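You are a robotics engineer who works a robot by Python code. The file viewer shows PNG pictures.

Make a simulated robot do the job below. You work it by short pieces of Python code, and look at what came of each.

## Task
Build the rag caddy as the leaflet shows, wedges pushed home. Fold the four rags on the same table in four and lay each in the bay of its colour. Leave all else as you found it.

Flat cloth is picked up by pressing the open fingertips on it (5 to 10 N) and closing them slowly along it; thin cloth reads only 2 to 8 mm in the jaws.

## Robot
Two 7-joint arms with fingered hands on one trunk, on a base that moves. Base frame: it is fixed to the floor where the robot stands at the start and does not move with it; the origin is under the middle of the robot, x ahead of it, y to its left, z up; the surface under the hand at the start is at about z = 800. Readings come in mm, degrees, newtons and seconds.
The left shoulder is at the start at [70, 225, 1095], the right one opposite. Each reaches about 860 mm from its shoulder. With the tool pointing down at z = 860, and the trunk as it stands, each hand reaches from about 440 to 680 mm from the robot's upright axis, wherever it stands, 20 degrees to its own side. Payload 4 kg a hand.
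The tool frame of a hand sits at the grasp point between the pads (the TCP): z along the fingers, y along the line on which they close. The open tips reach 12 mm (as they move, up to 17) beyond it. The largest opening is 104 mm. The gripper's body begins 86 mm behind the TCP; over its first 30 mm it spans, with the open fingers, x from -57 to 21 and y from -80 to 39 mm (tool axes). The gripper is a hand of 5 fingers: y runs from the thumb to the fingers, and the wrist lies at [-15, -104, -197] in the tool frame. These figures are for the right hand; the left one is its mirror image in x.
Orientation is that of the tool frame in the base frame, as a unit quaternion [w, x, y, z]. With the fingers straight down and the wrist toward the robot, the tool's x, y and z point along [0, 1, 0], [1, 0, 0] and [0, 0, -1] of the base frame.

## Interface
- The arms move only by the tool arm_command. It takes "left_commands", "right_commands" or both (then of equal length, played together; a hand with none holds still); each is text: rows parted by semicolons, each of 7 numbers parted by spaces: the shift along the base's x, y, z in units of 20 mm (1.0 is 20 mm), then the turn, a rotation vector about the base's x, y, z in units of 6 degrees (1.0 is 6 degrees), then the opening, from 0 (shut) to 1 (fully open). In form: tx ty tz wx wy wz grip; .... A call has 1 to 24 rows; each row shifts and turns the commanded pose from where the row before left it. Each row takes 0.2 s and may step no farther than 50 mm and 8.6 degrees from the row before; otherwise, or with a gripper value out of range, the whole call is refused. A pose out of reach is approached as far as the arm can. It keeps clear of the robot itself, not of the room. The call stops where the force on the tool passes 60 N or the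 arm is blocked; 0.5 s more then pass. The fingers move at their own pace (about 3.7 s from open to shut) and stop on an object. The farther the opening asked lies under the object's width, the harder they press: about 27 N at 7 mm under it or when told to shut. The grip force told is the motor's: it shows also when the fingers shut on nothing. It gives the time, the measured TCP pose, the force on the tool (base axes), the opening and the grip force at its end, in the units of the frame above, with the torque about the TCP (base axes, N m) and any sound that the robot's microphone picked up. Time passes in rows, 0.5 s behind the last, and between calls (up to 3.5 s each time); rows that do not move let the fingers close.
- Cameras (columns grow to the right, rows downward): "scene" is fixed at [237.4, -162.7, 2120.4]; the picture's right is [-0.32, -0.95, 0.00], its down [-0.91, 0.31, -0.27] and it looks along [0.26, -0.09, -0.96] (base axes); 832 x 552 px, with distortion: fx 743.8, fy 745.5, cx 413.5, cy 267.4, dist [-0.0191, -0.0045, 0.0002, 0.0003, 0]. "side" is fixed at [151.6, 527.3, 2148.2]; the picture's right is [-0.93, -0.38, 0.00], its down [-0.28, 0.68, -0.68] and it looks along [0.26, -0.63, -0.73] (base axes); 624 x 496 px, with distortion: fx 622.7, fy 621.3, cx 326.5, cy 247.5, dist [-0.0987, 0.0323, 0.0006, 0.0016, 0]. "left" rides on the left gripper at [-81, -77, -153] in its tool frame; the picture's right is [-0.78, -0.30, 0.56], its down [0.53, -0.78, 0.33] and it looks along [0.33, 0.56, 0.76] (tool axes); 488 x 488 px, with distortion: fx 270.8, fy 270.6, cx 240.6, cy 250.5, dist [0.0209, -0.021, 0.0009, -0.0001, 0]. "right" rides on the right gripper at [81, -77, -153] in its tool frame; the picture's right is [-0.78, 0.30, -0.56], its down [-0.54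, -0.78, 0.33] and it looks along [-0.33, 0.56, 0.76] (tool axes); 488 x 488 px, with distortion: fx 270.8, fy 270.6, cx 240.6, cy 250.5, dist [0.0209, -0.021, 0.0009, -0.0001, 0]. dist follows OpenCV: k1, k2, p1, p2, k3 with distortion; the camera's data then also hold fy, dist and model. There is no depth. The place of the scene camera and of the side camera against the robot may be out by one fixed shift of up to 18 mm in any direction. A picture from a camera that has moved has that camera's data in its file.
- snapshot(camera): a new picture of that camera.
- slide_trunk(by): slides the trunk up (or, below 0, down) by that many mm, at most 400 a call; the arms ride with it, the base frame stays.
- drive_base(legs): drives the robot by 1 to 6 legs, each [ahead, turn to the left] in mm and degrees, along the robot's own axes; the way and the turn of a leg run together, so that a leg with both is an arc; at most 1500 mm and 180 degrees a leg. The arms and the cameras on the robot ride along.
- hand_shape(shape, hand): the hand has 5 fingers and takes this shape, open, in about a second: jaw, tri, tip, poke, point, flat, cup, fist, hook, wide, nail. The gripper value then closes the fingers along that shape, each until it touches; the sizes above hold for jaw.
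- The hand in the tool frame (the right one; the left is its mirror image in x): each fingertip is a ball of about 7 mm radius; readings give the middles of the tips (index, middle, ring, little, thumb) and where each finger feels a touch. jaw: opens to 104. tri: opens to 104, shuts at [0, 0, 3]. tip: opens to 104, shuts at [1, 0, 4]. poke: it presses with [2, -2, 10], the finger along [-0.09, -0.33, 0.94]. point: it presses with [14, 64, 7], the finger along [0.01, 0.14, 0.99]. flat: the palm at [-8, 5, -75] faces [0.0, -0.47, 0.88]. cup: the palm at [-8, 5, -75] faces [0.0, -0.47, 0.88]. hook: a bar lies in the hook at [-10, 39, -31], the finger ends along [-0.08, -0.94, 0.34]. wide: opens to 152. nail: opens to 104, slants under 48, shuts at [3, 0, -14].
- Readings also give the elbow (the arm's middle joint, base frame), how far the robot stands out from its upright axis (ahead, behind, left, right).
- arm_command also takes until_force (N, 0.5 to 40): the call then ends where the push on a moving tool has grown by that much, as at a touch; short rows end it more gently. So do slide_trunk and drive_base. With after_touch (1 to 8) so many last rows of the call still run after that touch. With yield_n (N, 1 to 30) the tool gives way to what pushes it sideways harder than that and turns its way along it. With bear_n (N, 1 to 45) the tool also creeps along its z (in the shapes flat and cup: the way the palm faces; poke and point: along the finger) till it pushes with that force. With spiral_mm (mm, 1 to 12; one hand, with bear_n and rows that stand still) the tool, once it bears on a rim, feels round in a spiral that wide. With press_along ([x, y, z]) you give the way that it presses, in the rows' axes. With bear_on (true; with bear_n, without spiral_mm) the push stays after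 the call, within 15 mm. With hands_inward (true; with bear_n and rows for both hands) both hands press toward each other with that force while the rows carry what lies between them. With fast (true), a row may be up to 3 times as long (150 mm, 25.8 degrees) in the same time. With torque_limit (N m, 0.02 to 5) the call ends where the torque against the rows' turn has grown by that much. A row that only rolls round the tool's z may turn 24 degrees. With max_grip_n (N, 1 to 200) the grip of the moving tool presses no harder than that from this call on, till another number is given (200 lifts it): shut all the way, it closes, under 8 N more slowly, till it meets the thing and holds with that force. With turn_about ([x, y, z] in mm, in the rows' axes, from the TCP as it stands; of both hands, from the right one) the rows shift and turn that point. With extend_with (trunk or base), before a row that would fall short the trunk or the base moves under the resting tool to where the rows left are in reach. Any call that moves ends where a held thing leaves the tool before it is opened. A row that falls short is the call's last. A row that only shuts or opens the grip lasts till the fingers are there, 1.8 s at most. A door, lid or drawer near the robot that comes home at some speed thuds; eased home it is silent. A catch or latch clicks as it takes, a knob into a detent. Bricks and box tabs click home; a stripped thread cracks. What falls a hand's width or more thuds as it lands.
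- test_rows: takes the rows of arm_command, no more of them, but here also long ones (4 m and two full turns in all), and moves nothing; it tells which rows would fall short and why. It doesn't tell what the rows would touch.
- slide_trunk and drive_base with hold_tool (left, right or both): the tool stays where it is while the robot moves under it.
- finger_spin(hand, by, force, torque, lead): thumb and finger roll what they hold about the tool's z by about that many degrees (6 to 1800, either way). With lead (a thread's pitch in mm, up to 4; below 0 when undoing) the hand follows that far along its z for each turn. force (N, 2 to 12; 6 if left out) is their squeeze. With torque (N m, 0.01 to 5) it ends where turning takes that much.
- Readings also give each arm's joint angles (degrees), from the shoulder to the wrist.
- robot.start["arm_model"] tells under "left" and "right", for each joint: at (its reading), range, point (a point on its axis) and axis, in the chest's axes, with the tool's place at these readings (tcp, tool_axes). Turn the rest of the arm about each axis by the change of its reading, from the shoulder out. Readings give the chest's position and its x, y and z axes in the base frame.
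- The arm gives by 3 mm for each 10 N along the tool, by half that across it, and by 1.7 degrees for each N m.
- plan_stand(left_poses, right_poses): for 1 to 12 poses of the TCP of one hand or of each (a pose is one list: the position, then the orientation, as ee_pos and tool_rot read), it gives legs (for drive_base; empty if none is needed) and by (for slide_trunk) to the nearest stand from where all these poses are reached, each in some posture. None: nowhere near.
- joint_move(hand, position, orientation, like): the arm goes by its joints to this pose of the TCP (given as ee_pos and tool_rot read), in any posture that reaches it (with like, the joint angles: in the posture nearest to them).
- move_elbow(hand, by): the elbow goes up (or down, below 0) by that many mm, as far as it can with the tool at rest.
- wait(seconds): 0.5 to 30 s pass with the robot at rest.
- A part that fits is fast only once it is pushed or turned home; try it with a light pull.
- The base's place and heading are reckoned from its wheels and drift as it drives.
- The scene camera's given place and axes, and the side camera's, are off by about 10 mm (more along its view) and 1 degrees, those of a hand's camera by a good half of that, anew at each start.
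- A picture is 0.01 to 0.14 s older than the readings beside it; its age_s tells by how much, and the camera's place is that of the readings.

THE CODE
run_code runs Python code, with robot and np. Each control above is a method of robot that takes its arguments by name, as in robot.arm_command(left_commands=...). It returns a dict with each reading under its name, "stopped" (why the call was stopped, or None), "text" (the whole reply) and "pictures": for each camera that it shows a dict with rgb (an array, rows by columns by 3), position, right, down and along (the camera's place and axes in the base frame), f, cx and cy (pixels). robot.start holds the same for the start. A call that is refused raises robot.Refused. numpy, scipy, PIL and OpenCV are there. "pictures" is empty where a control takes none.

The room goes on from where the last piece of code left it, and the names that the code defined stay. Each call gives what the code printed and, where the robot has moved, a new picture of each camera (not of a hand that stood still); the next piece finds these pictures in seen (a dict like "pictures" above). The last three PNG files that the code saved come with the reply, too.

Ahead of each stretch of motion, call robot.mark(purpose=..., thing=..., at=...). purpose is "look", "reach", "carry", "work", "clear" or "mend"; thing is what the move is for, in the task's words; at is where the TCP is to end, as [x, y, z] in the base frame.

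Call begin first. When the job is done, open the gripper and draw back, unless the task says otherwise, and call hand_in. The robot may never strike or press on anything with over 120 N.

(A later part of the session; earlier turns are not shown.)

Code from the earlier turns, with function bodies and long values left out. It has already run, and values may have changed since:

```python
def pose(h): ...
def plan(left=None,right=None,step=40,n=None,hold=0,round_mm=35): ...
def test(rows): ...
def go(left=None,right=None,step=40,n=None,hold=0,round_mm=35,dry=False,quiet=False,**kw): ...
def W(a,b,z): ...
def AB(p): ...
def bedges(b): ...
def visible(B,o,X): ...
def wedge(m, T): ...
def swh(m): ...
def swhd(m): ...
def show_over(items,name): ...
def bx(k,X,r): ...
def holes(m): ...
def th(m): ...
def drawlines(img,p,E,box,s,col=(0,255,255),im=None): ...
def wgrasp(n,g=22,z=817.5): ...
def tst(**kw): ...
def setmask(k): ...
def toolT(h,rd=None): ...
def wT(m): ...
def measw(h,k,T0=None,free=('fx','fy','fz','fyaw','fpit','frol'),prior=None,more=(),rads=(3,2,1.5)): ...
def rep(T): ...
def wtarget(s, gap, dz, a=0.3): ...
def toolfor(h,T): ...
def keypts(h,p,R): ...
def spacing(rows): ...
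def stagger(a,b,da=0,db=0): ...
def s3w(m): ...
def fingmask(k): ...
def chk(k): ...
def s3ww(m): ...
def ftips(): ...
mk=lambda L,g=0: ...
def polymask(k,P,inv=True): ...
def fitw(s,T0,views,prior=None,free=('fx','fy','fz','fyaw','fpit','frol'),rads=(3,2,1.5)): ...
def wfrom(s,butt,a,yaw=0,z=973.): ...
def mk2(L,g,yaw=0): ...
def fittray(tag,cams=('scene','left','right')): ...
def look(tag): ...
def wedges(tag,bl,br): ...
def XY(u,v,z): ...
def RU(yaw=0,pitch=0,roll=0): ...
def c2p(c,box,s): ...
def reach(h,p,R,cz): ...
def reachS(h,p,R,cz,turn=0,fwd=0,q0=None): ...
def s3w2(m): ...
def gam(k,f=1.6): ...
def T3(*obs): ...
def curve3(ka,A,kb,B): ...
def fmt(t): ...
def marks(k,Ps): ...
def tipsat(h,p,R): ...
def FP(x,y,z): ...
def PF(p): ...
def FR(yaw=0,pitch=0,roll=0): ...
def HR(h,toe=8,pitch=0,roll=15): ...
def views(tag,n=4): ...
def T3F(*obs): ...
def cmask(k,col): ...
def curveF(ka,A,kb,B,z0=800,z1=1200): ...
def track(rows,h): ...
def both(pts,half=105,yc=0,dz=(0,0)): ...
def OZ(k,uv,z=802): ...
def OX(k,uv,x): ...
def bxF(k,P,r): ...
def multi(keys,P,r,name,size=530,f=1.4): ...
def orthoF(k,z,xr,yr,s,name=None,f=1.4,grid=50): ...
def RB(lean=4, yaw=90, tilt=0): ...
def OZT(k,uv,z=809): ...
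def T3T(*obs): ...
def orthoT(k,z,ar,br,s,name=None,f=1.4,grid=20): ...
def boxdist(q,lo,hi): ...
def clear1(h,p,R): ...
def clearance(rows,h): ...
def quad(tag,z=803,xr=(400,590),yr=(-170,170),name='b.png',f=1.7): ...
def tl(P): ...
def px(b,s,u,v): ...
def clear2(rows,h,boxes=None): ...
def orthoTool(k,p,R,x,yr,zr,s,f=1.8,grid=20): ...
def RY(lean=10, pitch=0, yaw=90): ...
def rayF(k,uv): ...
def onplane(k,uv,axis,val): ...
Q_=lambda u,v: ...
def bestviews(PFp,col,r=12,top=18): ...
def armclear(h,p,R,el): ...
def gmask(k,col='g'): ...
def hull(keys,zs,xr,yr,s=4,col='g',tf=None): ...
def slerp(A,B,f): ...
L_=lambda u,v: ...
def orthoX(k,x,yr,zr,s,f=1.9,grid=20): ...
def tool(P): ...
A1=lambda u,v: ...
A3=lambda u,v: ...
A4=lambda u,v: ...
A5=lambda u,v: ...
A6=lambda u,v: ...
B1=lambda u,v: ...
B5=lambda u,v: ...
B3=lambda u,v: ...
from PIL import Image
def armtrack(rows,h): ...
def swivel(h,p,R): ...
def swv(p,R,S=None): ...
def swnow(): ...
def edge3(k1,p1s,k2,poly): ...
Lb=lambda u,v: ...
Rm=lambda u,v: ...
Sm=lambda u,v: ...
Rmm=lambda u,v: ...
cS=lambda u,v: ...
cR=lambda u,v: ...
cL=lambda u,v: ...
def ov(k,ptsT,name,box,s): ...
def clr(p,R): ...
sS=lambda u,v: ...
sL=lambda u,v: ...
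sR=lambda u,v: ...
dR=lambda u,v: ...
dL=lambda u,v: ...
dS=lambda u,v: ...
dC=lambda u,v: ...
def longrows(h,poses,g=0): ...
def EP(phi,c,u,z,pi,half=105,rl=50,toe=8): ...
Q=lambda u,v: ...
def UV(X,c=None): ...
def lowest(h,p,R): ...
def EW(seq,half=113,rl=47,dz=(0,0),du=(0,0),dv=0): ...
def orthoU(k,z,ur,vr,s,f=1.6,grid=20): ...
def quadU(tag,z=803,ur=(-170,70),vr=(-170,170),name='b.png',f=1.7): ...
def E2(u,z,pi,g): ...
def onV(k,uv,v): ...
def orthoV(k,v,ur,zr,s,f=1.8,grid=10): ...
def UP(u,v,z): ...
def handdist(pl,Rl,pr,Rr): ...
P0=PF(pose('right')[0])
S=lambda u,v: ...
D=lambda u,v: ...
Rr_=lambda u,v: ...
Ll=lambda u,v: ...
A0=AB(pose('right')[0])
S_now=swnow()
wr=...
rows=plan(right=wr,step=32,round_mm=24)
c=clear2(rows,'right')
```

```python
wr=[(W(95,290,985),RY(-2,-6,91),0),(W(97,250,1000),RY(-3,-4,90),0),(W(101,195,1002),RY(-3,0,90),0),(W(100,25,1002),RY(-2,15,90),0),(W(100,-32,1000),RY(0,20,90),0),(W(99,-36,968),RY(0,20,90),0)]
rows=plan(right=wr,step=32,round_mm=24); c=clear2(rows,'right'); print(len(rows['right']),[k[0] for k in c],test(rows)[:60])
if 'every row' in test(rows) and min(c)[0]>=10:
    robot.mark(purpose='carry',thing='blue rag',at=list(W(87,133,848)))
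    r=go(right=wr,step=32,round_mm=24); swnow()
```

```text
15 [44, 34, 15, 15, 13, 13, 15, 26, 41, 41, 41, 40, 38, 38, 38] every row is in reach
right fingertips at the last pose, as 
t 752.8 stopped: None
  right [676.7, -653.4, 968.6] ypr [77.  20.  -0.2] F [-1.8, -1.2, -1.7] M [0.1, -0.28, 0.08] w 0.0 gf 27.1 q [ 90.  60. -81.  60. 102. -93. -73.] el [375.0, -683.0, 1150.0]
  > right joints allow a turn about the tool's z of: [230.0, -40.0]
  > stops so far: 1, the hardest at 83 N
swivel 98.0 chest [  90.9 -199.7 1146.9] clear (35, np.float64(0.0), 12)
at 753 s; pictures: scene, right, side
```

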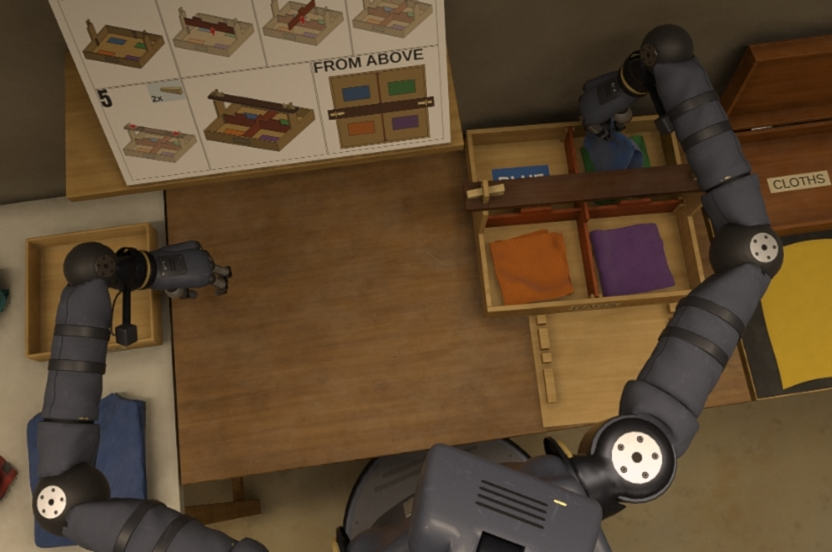

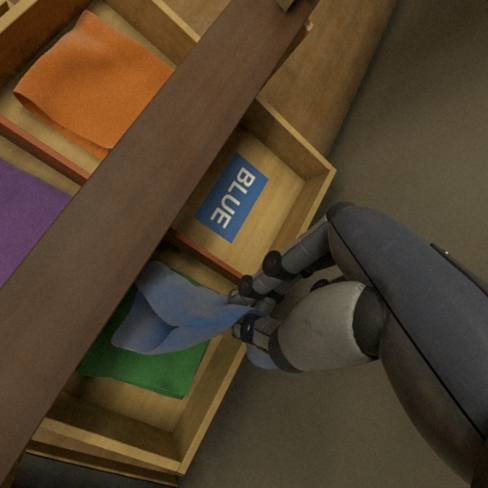

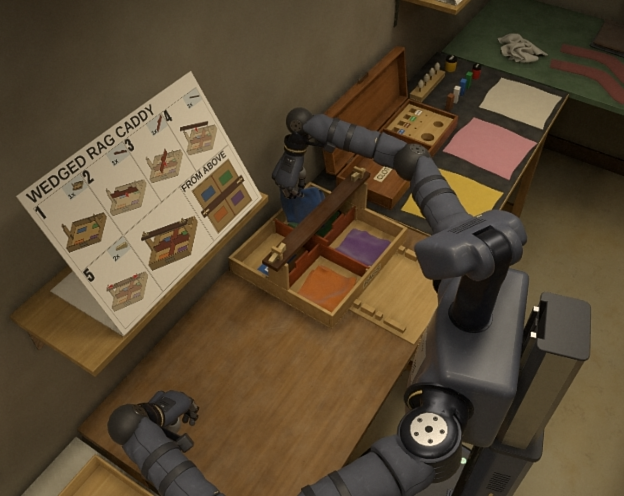

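```python
views('s224',2); views('s224',6)
P0=PF(pose('right')[0]); print(AB(pose('right')[0]))
multi(['s224_scene','s224_side','s224_right','s224_left'],P0+[0,10,-80],130,'a.png',size=700,f=1.8)
```

```text
[ 97.8 -37.1 968.6]
s224_scene (526, 84, 664, 221) 5.07
s224_side (254, 170, 344, 259) 7.78
s224_right (79, 149, 350, 420) 2.58
s224_left (102, 8, 187, 93) 8.24
at 755 s; pictures: a.png
```

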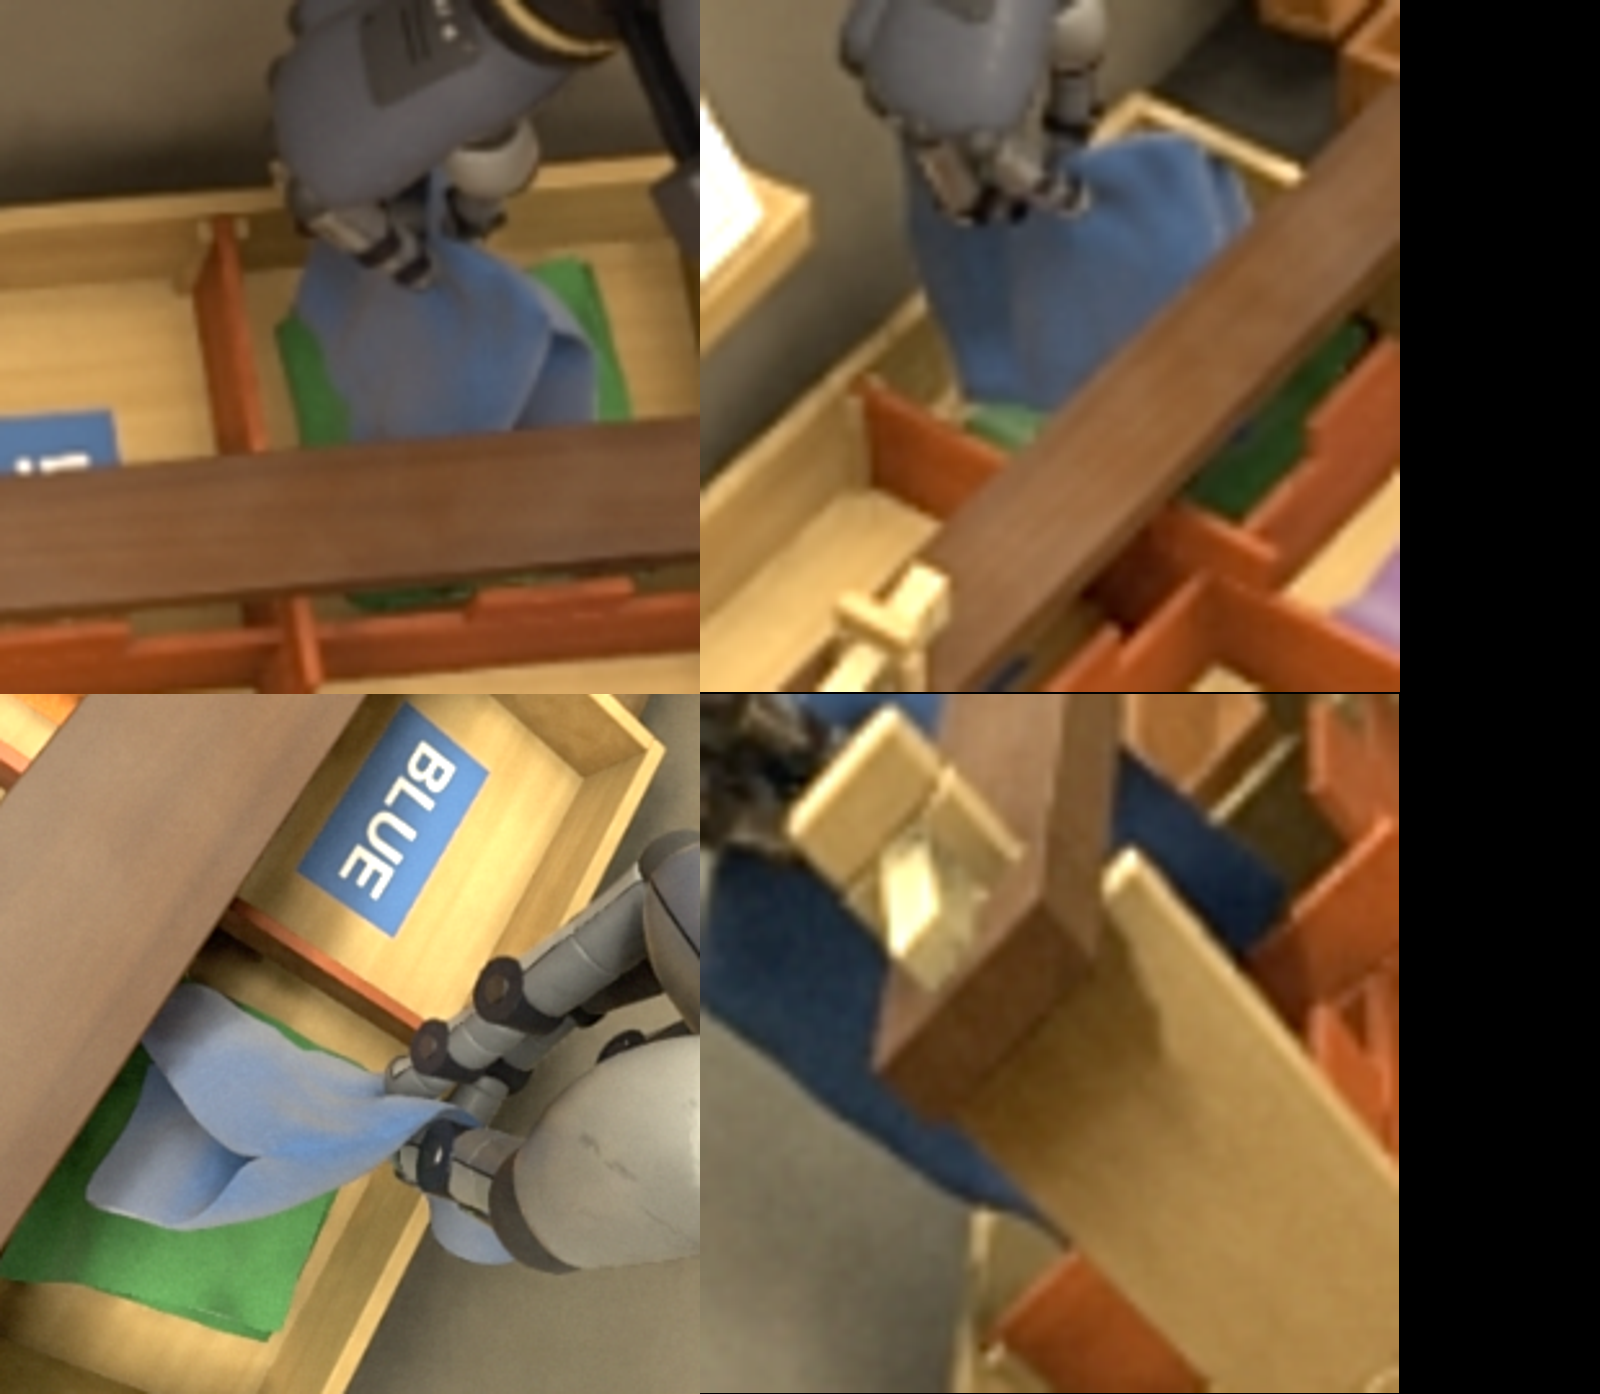

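```python
wr=[(W(99,0,957),RY(1,18,90),0),(W(98,40,936),RY(2,15,91),0),(W(95,70,902),RY(3,12,92),0),(W(91,94,877),RY(5,9,93),0),(W(88,118,858),RY(6,7,93),0),(W(86,138,848),RY(6,5,93),0)]
rows=plan(right=wr,step=17,round_mm=20); c=clear2(rows,'right'); print(len(rows['right']),c,test(rows)[:60])
print([swv(w[0],w[1],S_now)[2][3] for w in wr])
if 'every row' in test(rows) and min(c)[0]>=2:
    robot.mark(purpose='carry',thing='blue rag',at=list(wr[-1][0]))
    r=go(right=wr,step=17,round_mm=20); swnow()
```

```text
15 [(39, 15, 12), (38, 15, 12), (37, 15, 12), (37, 15, 12), (37, 15, 12), (36, 19, 12), (35, 19, 12), (35, 19, 12), (33, 19, 12), (31, 19, 12), (29, 19, 12), (29, 19, 12), (19, 10, 8), (8, 10, 8), (2, 10, 8)] every row is in reach
right fingertips at the last pose, as 
[30, 26, 24, 19, 19, 21]
t 758.1 stopped: None
  right [704.6, -479.5, 848.4] ypr [80.2  4.4  6.1] F [-2.5, -1.3, 1.1] M [0.12, -0.41, -0.1] w 0.0 gf 27.4 q [ 76.  48. -81.  59. 115. -76. -69.] el [422.0, -633.0, 1088.0]
  > right joints allow a turn about the tool's z of: [220.0, -40.0]
  > stops so far: 1, the hardest at 83 N
swivel 93.0 chest [  90.7 -199.7 1144.5] clear (21, np.float64(0.0), 12)
at 758 s; pictures: scene, right, side
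```

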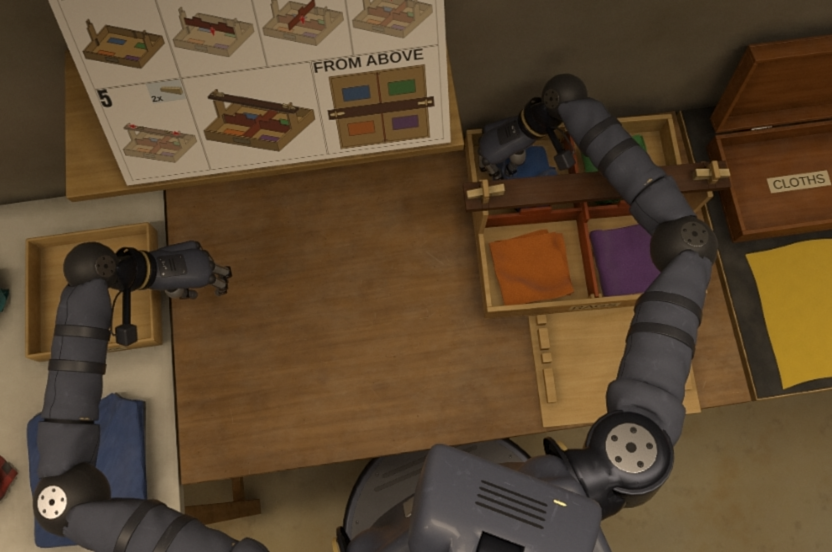

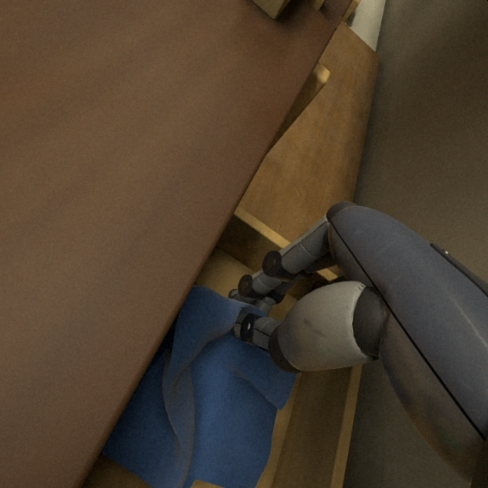

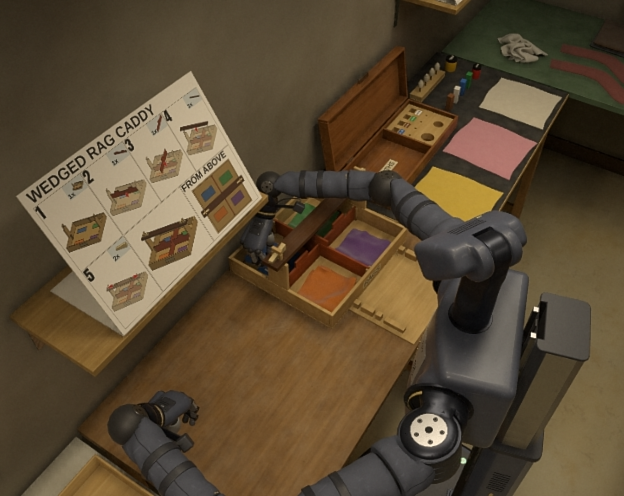

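```python
views('s225',2); views('s225',6)
print(AB(pose('right')[0]))
multi(['s225_scene','s225_side','s225_right'],PF(W(85,90,820)),125,'a.png',size=780,f=1.8)
```

```text
[ 85.6 138.6 848.4]
s225_scene (461, 113, 590, 242) 6.05
s225_side (234, 213, 321, 300) 8.97
s225_right (37, 210, 373, 546) 2.32
at 758 s; pictures: a.png
```

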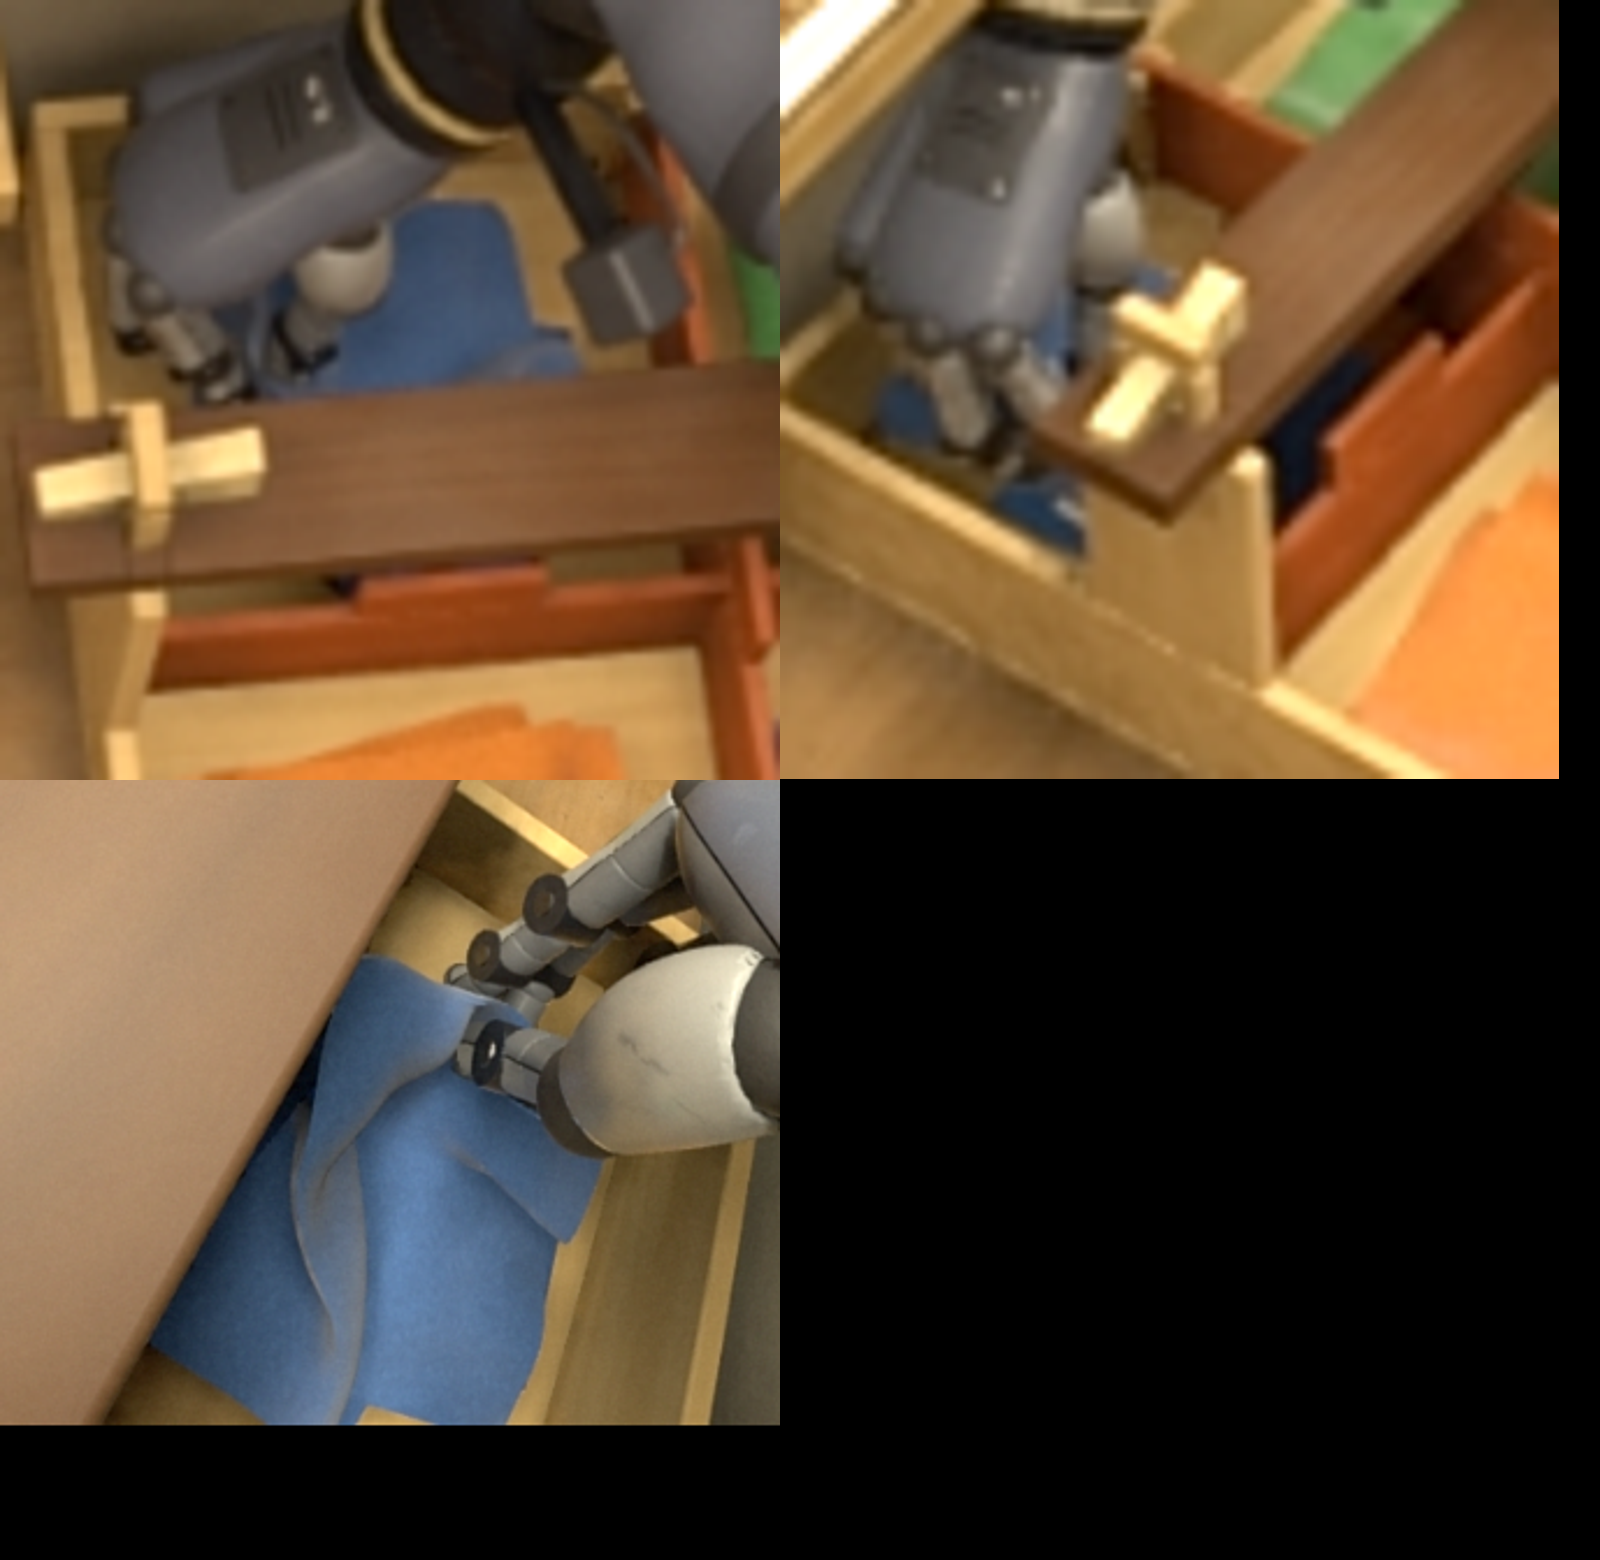

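```python
ims=[np.array(orthoT(k,815,(-20,200),(-20,210),3.4)) for k in ('s225_scene','s225_right')]
Image.fromarray(np.hstack(ims)).save('b.png')
Image.fromarray(gam('s225_right',2.0)[270:488,90:320]).resize((1150,1090),Image.BICUBIC).save('a.png')
```

```text
(k, z, ar, br, s, name=None, f=1.4, grid=20)
at 758 s; pictures: b.png, a.png
```

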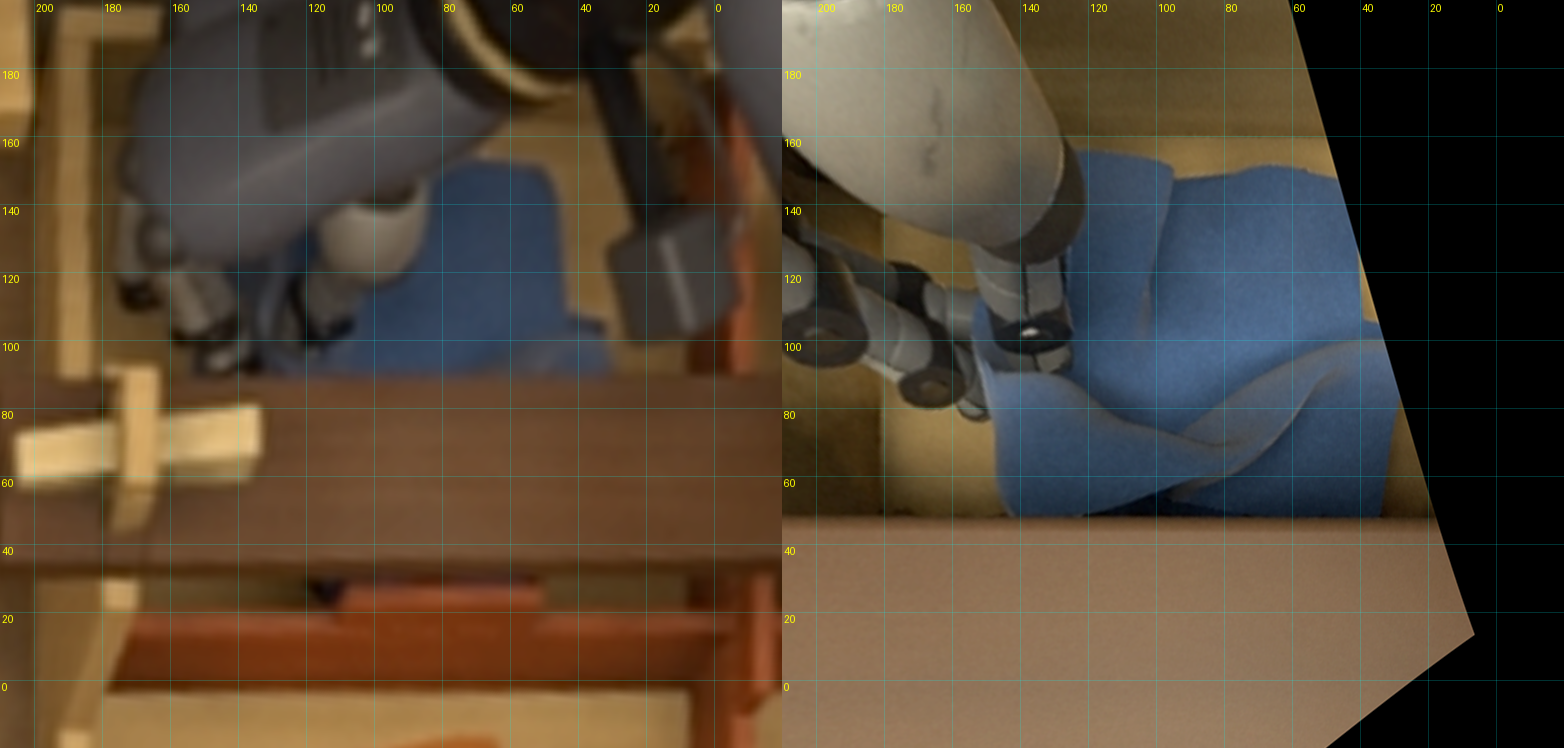

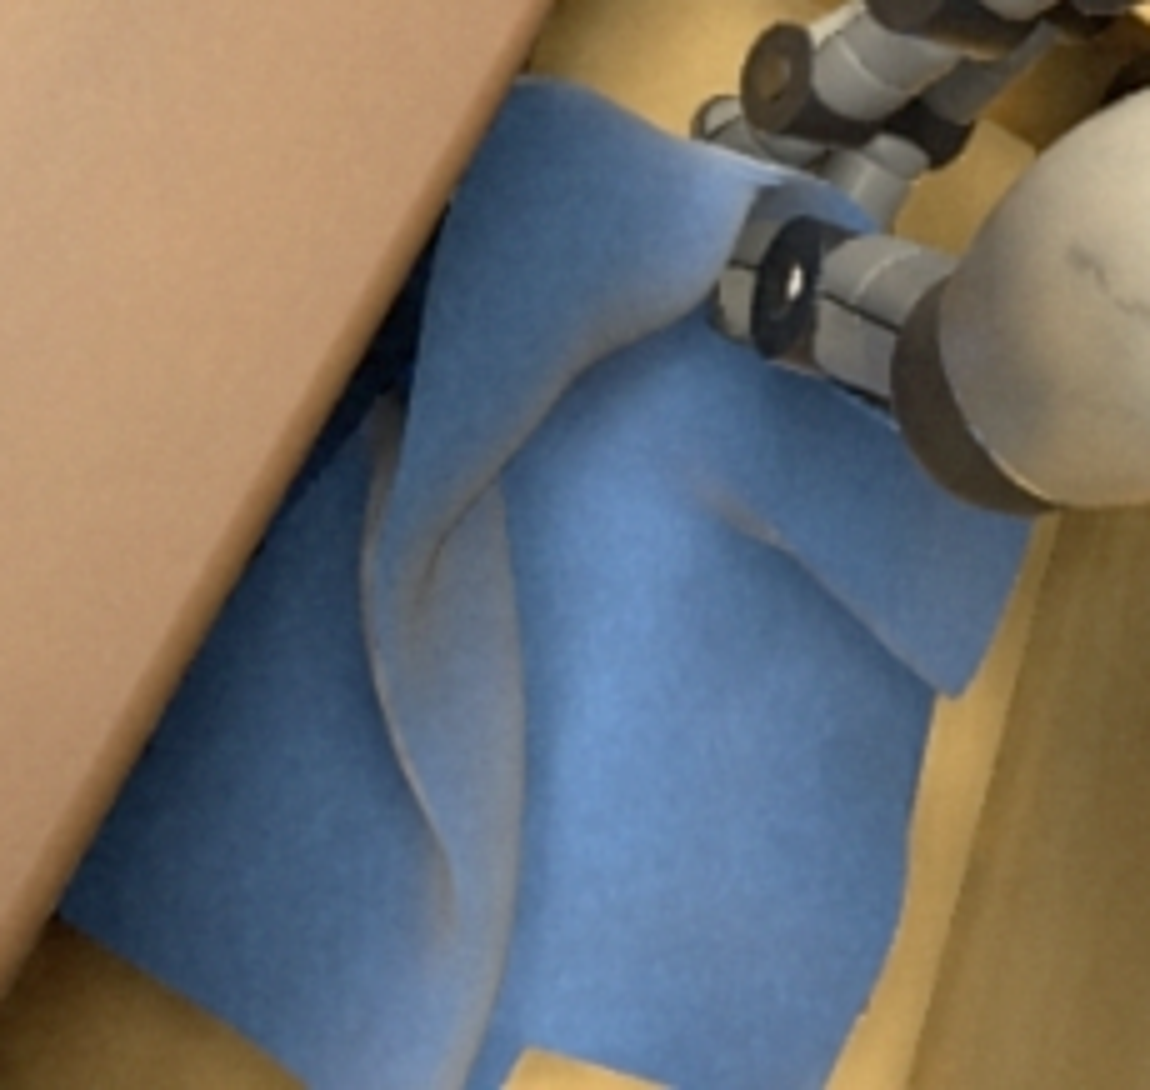

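```python
ks=('s159_right','s160_right','s194_right','s195_right')
ims=[np.array(Image.fromarray(gam(k,1.8)[230:488,60:340]).resize((784,722),Image.BICUBIC)) for k in ks]
Image.fromarray(np.vstack([np.hstack(ims[:2]),np.hstack(ims[2:])])).save('a.png')
```

```text
at 758 s; pictures: a.png
```

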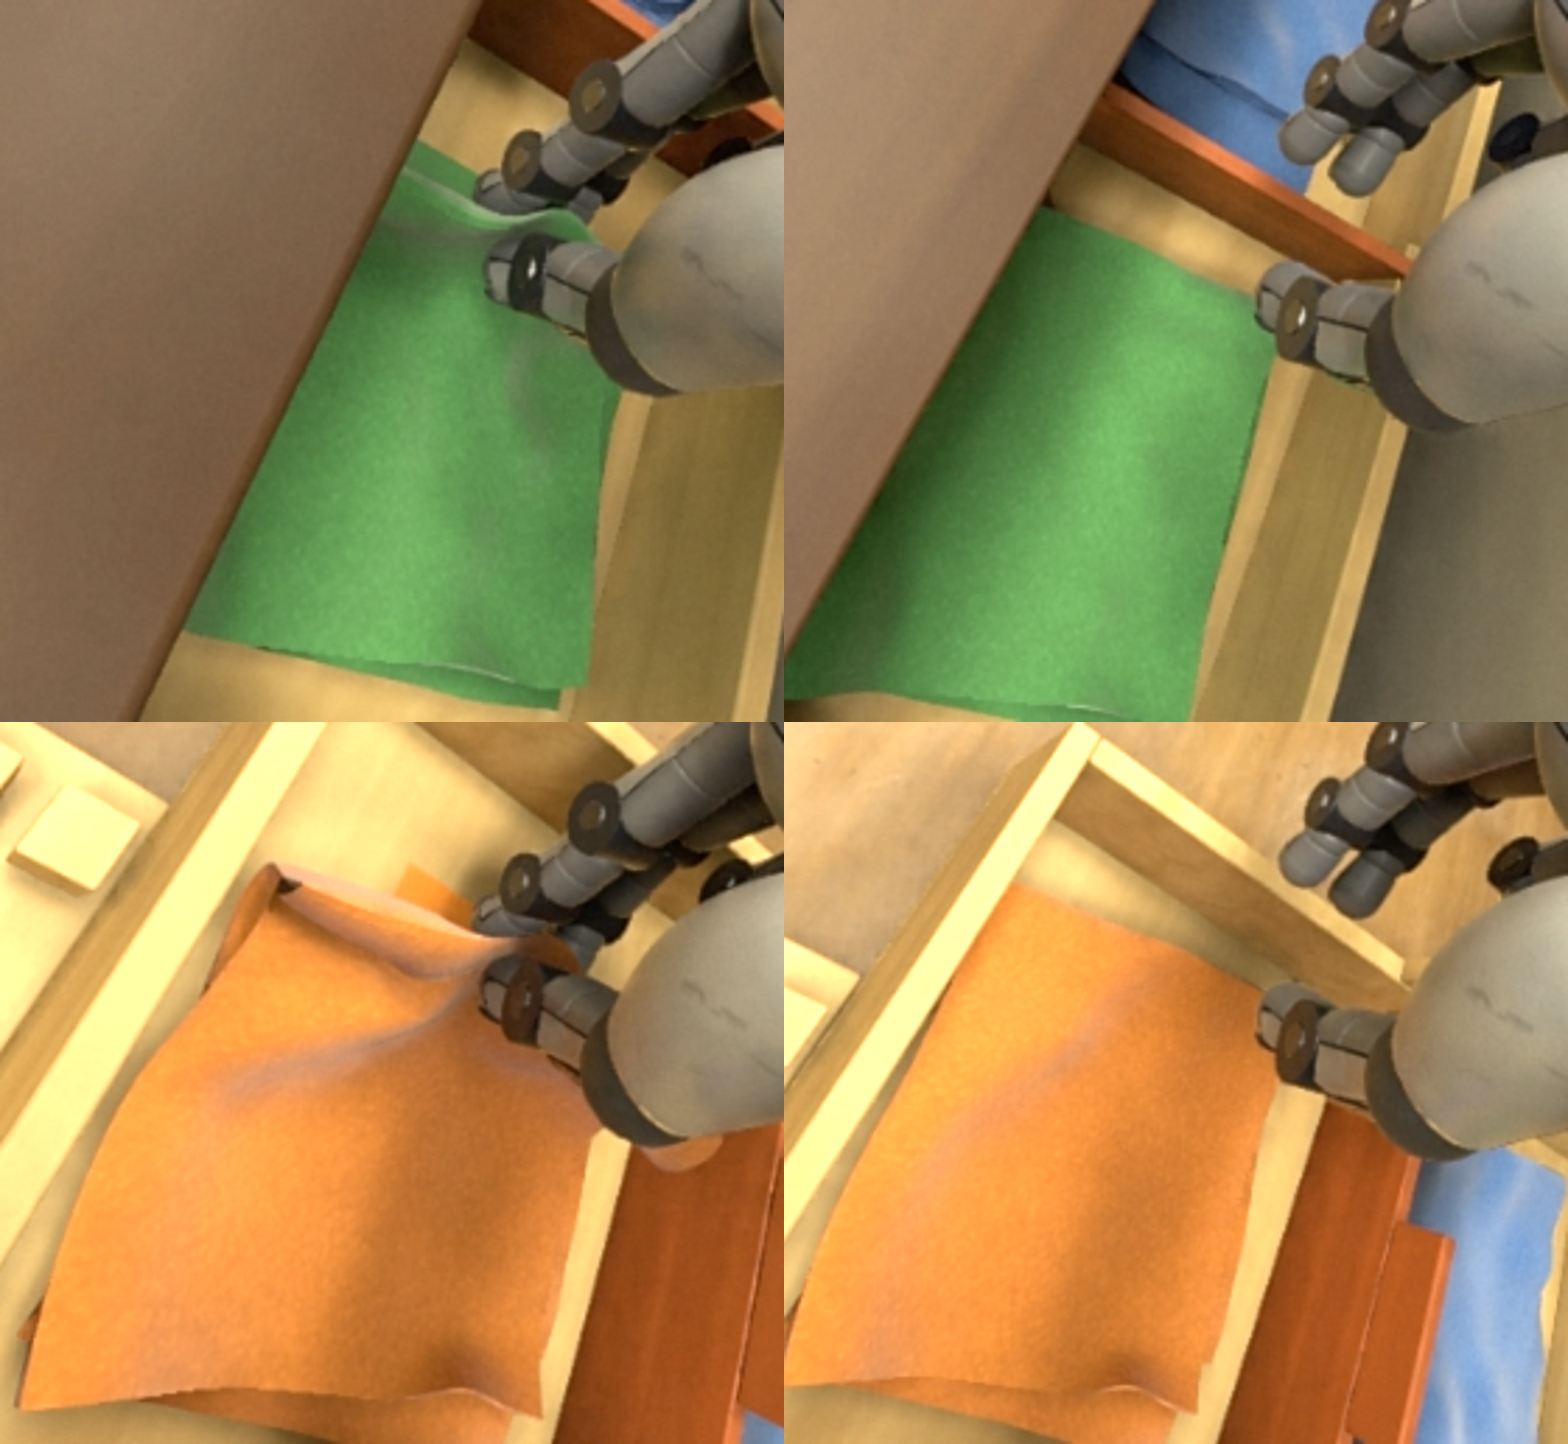

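```python
wr=[(W(92,140,900),RY(2,2,91),0),(W(99,160,990),RY(-3,0,90),0),(W(99,215,1002),RY(-4,-2,90),0),(W(95,272,994),RY(-4,-4,90),0)]
rows=plan(right=wr,step=28,round_mm=30); c=clear2(rows,'right'); print(len(rows['right']),c,test(rows)[:60])
print([swv(w[0],w[1],S_now)[2][3] for w in wr])
if 'every row' in test(rows) and min(c[1:])[0]>=10:
    robot.mark(purpose='mend',thing='blue rag: lay it again, flap flat',at=list(wr[-1][0]))
    r=go(right=wr,step=28,round_mm=30); swnow()
```

```text
11 [(13, 10, 8), (24, 14, 15), (23, 14, 15), (20, 14, 15), (18, 14, 15), (17, 14, 15), (15, 21, 15), (15, 15, 15), (16, 15, 15), (18, 15, 15), (19, 15, 15)] every row is in reach
right fingertips at the last pose, as 
[32, 44, 47, 34]
t 760.9 stopped: None
  right [744.1, -351.8, 993.6] ypr [77.  -3.6 -4. ] F [-3.9, -2.7, 0.5] M [0.25, -0.44, -0.27] w 0.0 gf 27.4 q [ 86.  42. -76.  70. 111. -68. -50.] el [447.0, -608.0, 1139.0]
  > right joints allow a turn about the tool's z of: [210.0, -60.0]
  > stops so far: 1, the hardest at 83 N
swivel 100.0 chest [  90.7 -199.7 1153.3] clear (33, np.float64(0.0), 15)
at 761 s; pictures: scene, right, side
```

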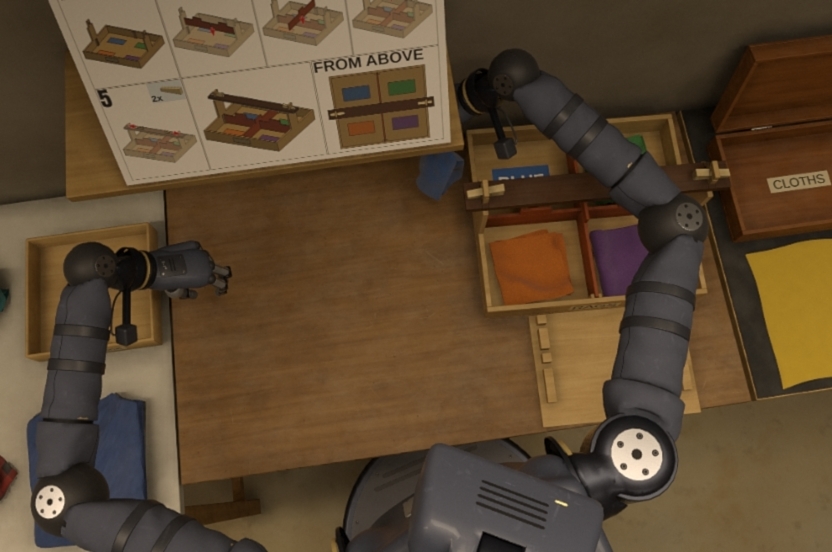

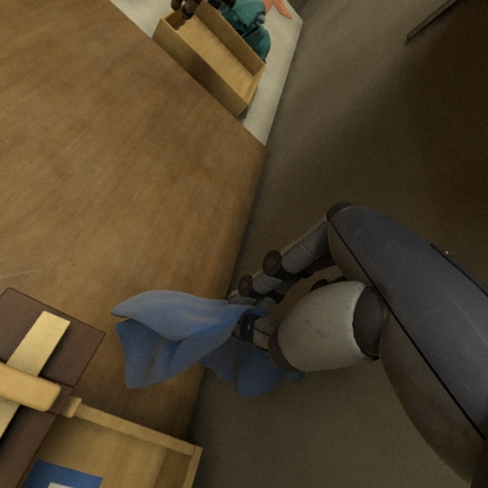

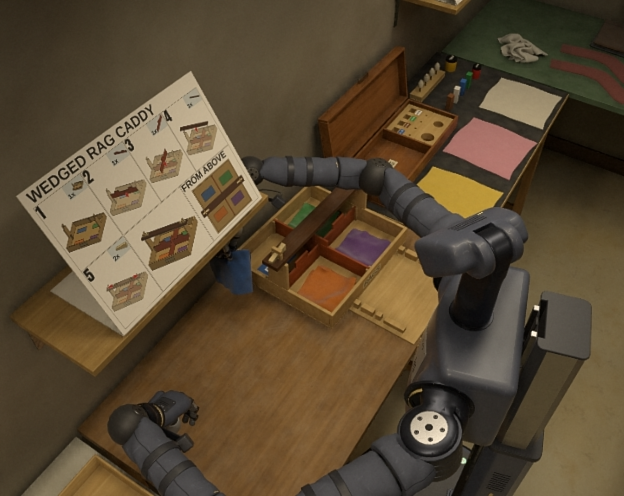

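```python
views('s226',2); views('s226',6)
P0=PF(pose('right')[0]); print(AB(pose('right')[0]))
multi(['s226_scene','s226_side','s226_right','s226_left'],P0+[-10,-10,-65],115,'a.png',size=700,f=1.8)
```

```text
[ 95.1 271.9 993.6]
s226_scene (373, 95, 503, 224) 5.38
s226_side (191, 224, 279, 312) 7.95
s226_right (54, 198, 324, 468) 2.59
s226_left (65, 56, 175, 166) 6.36
at 763 s; pictures: a.png
```

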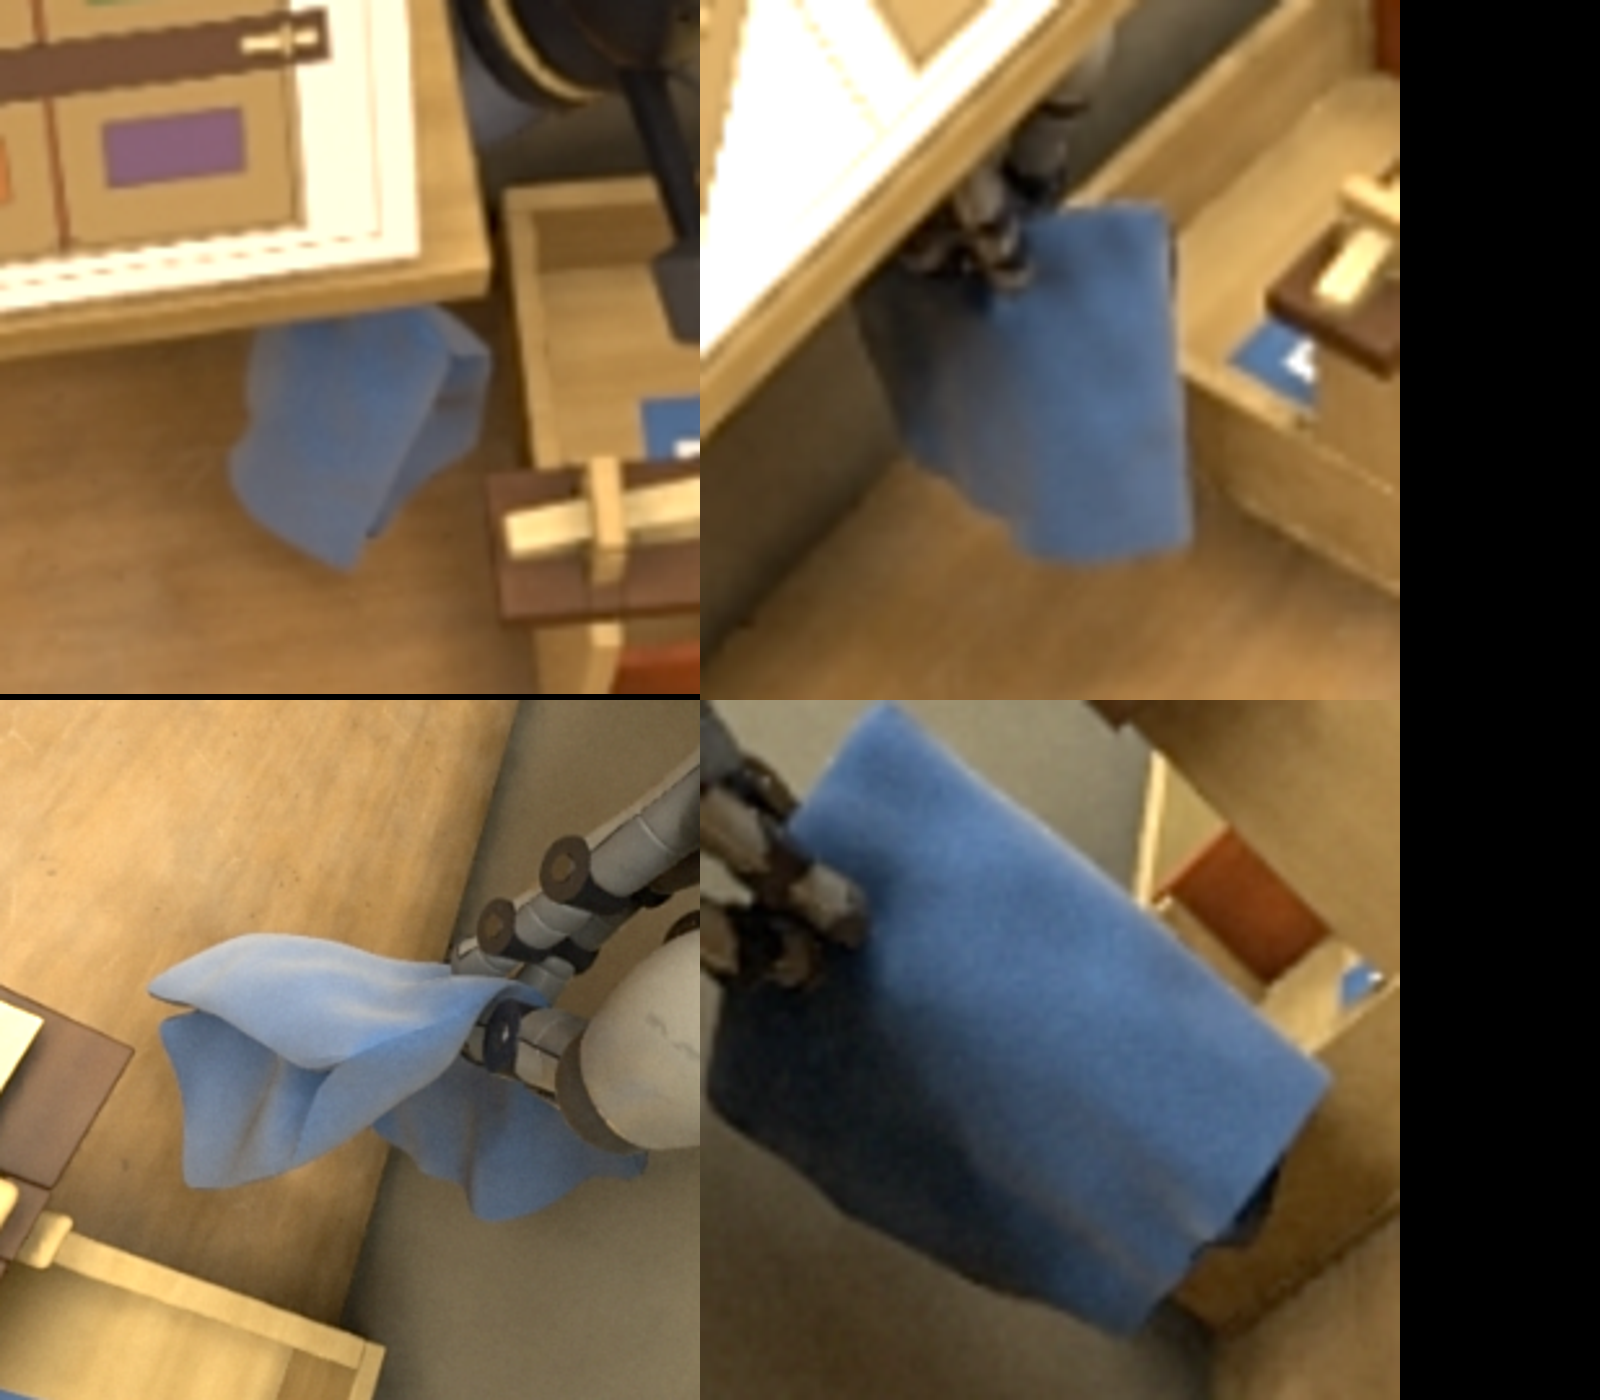

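```python
S=lambda u,v:(373+u/5.38-.5,95+v/5.38-.5); D=lambda u,v:(191+(u-700)/7.95-.5,224+v/7.95-.5); Rr_=lambda u,v:(54+u/2.59-.5,198+(v-700)/2.59-.5); Ll=lambda u,v:(65+(u-700)/6.36-.5,56+(v-700)/6.36-.5)
A0=AB(pose('right')[0])
for n,o in (('nearL',[('s226_scene',S(352,572)),('s226_side',D(1192,545)),('s226_right',Rr_(150,992)),('s226_left',Ll(1330,1078))]),
            ('nearR',[('s226_scene',S(478,447)),('s226_right',Rr_(190,1187))]),('hinge',[('s226_scene',S(375,538)),('s226_right',Rr_(160,1025))]),('hinge2',[('s226_left',Ll(1280,1170)),('s226_right',Rr_(160,1025))]),
            ('mid',[('s226_scene',S(490,360)),('s226_right',Rr_(298,1150))]),('bulgeL',[('s226_scene',S(230,470)),('s226_right',Rr_(240,935))]),
            ('farL',[('s226_side',D(915,465)),('s226_left',Ll(1130,1338))]),('topnear',[('s226_side',D(1165,208)),('s226_right',Rr_(330,1068)),('s226_scene',S(447,350))])):
    X,e=T3F(*o); print(n,e,(AB(FP(*X))-A0).round())
Image.fromarray(gam('s226_right',2.2)[270:410,95:320]).resize((1575,980),Image.BICUBIC).save('a.png')
```

```text
nearL [1.5, 2.2, 2.1, 2.4] [ -62.   -8. -115.]
nearR [0.7, 0.7] [ -15.  -55. -132.]
hinge [0.5, 0.5] [ -51.  -16. -117.]
hinge2 [11.4, 11.4] [ -40.  -10. -125.]
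mid [1.2, 1.2] [-29. -52. -25.]
bulgeL [10.1, 10.1] [ -35.   26. -111.]
farL [1.0, 1.0] [  36.   16. -122.]
topnear [1.6, 2.2, 2.4] [-38. -39.   1.]
at 763 s; pictures: a.png
```

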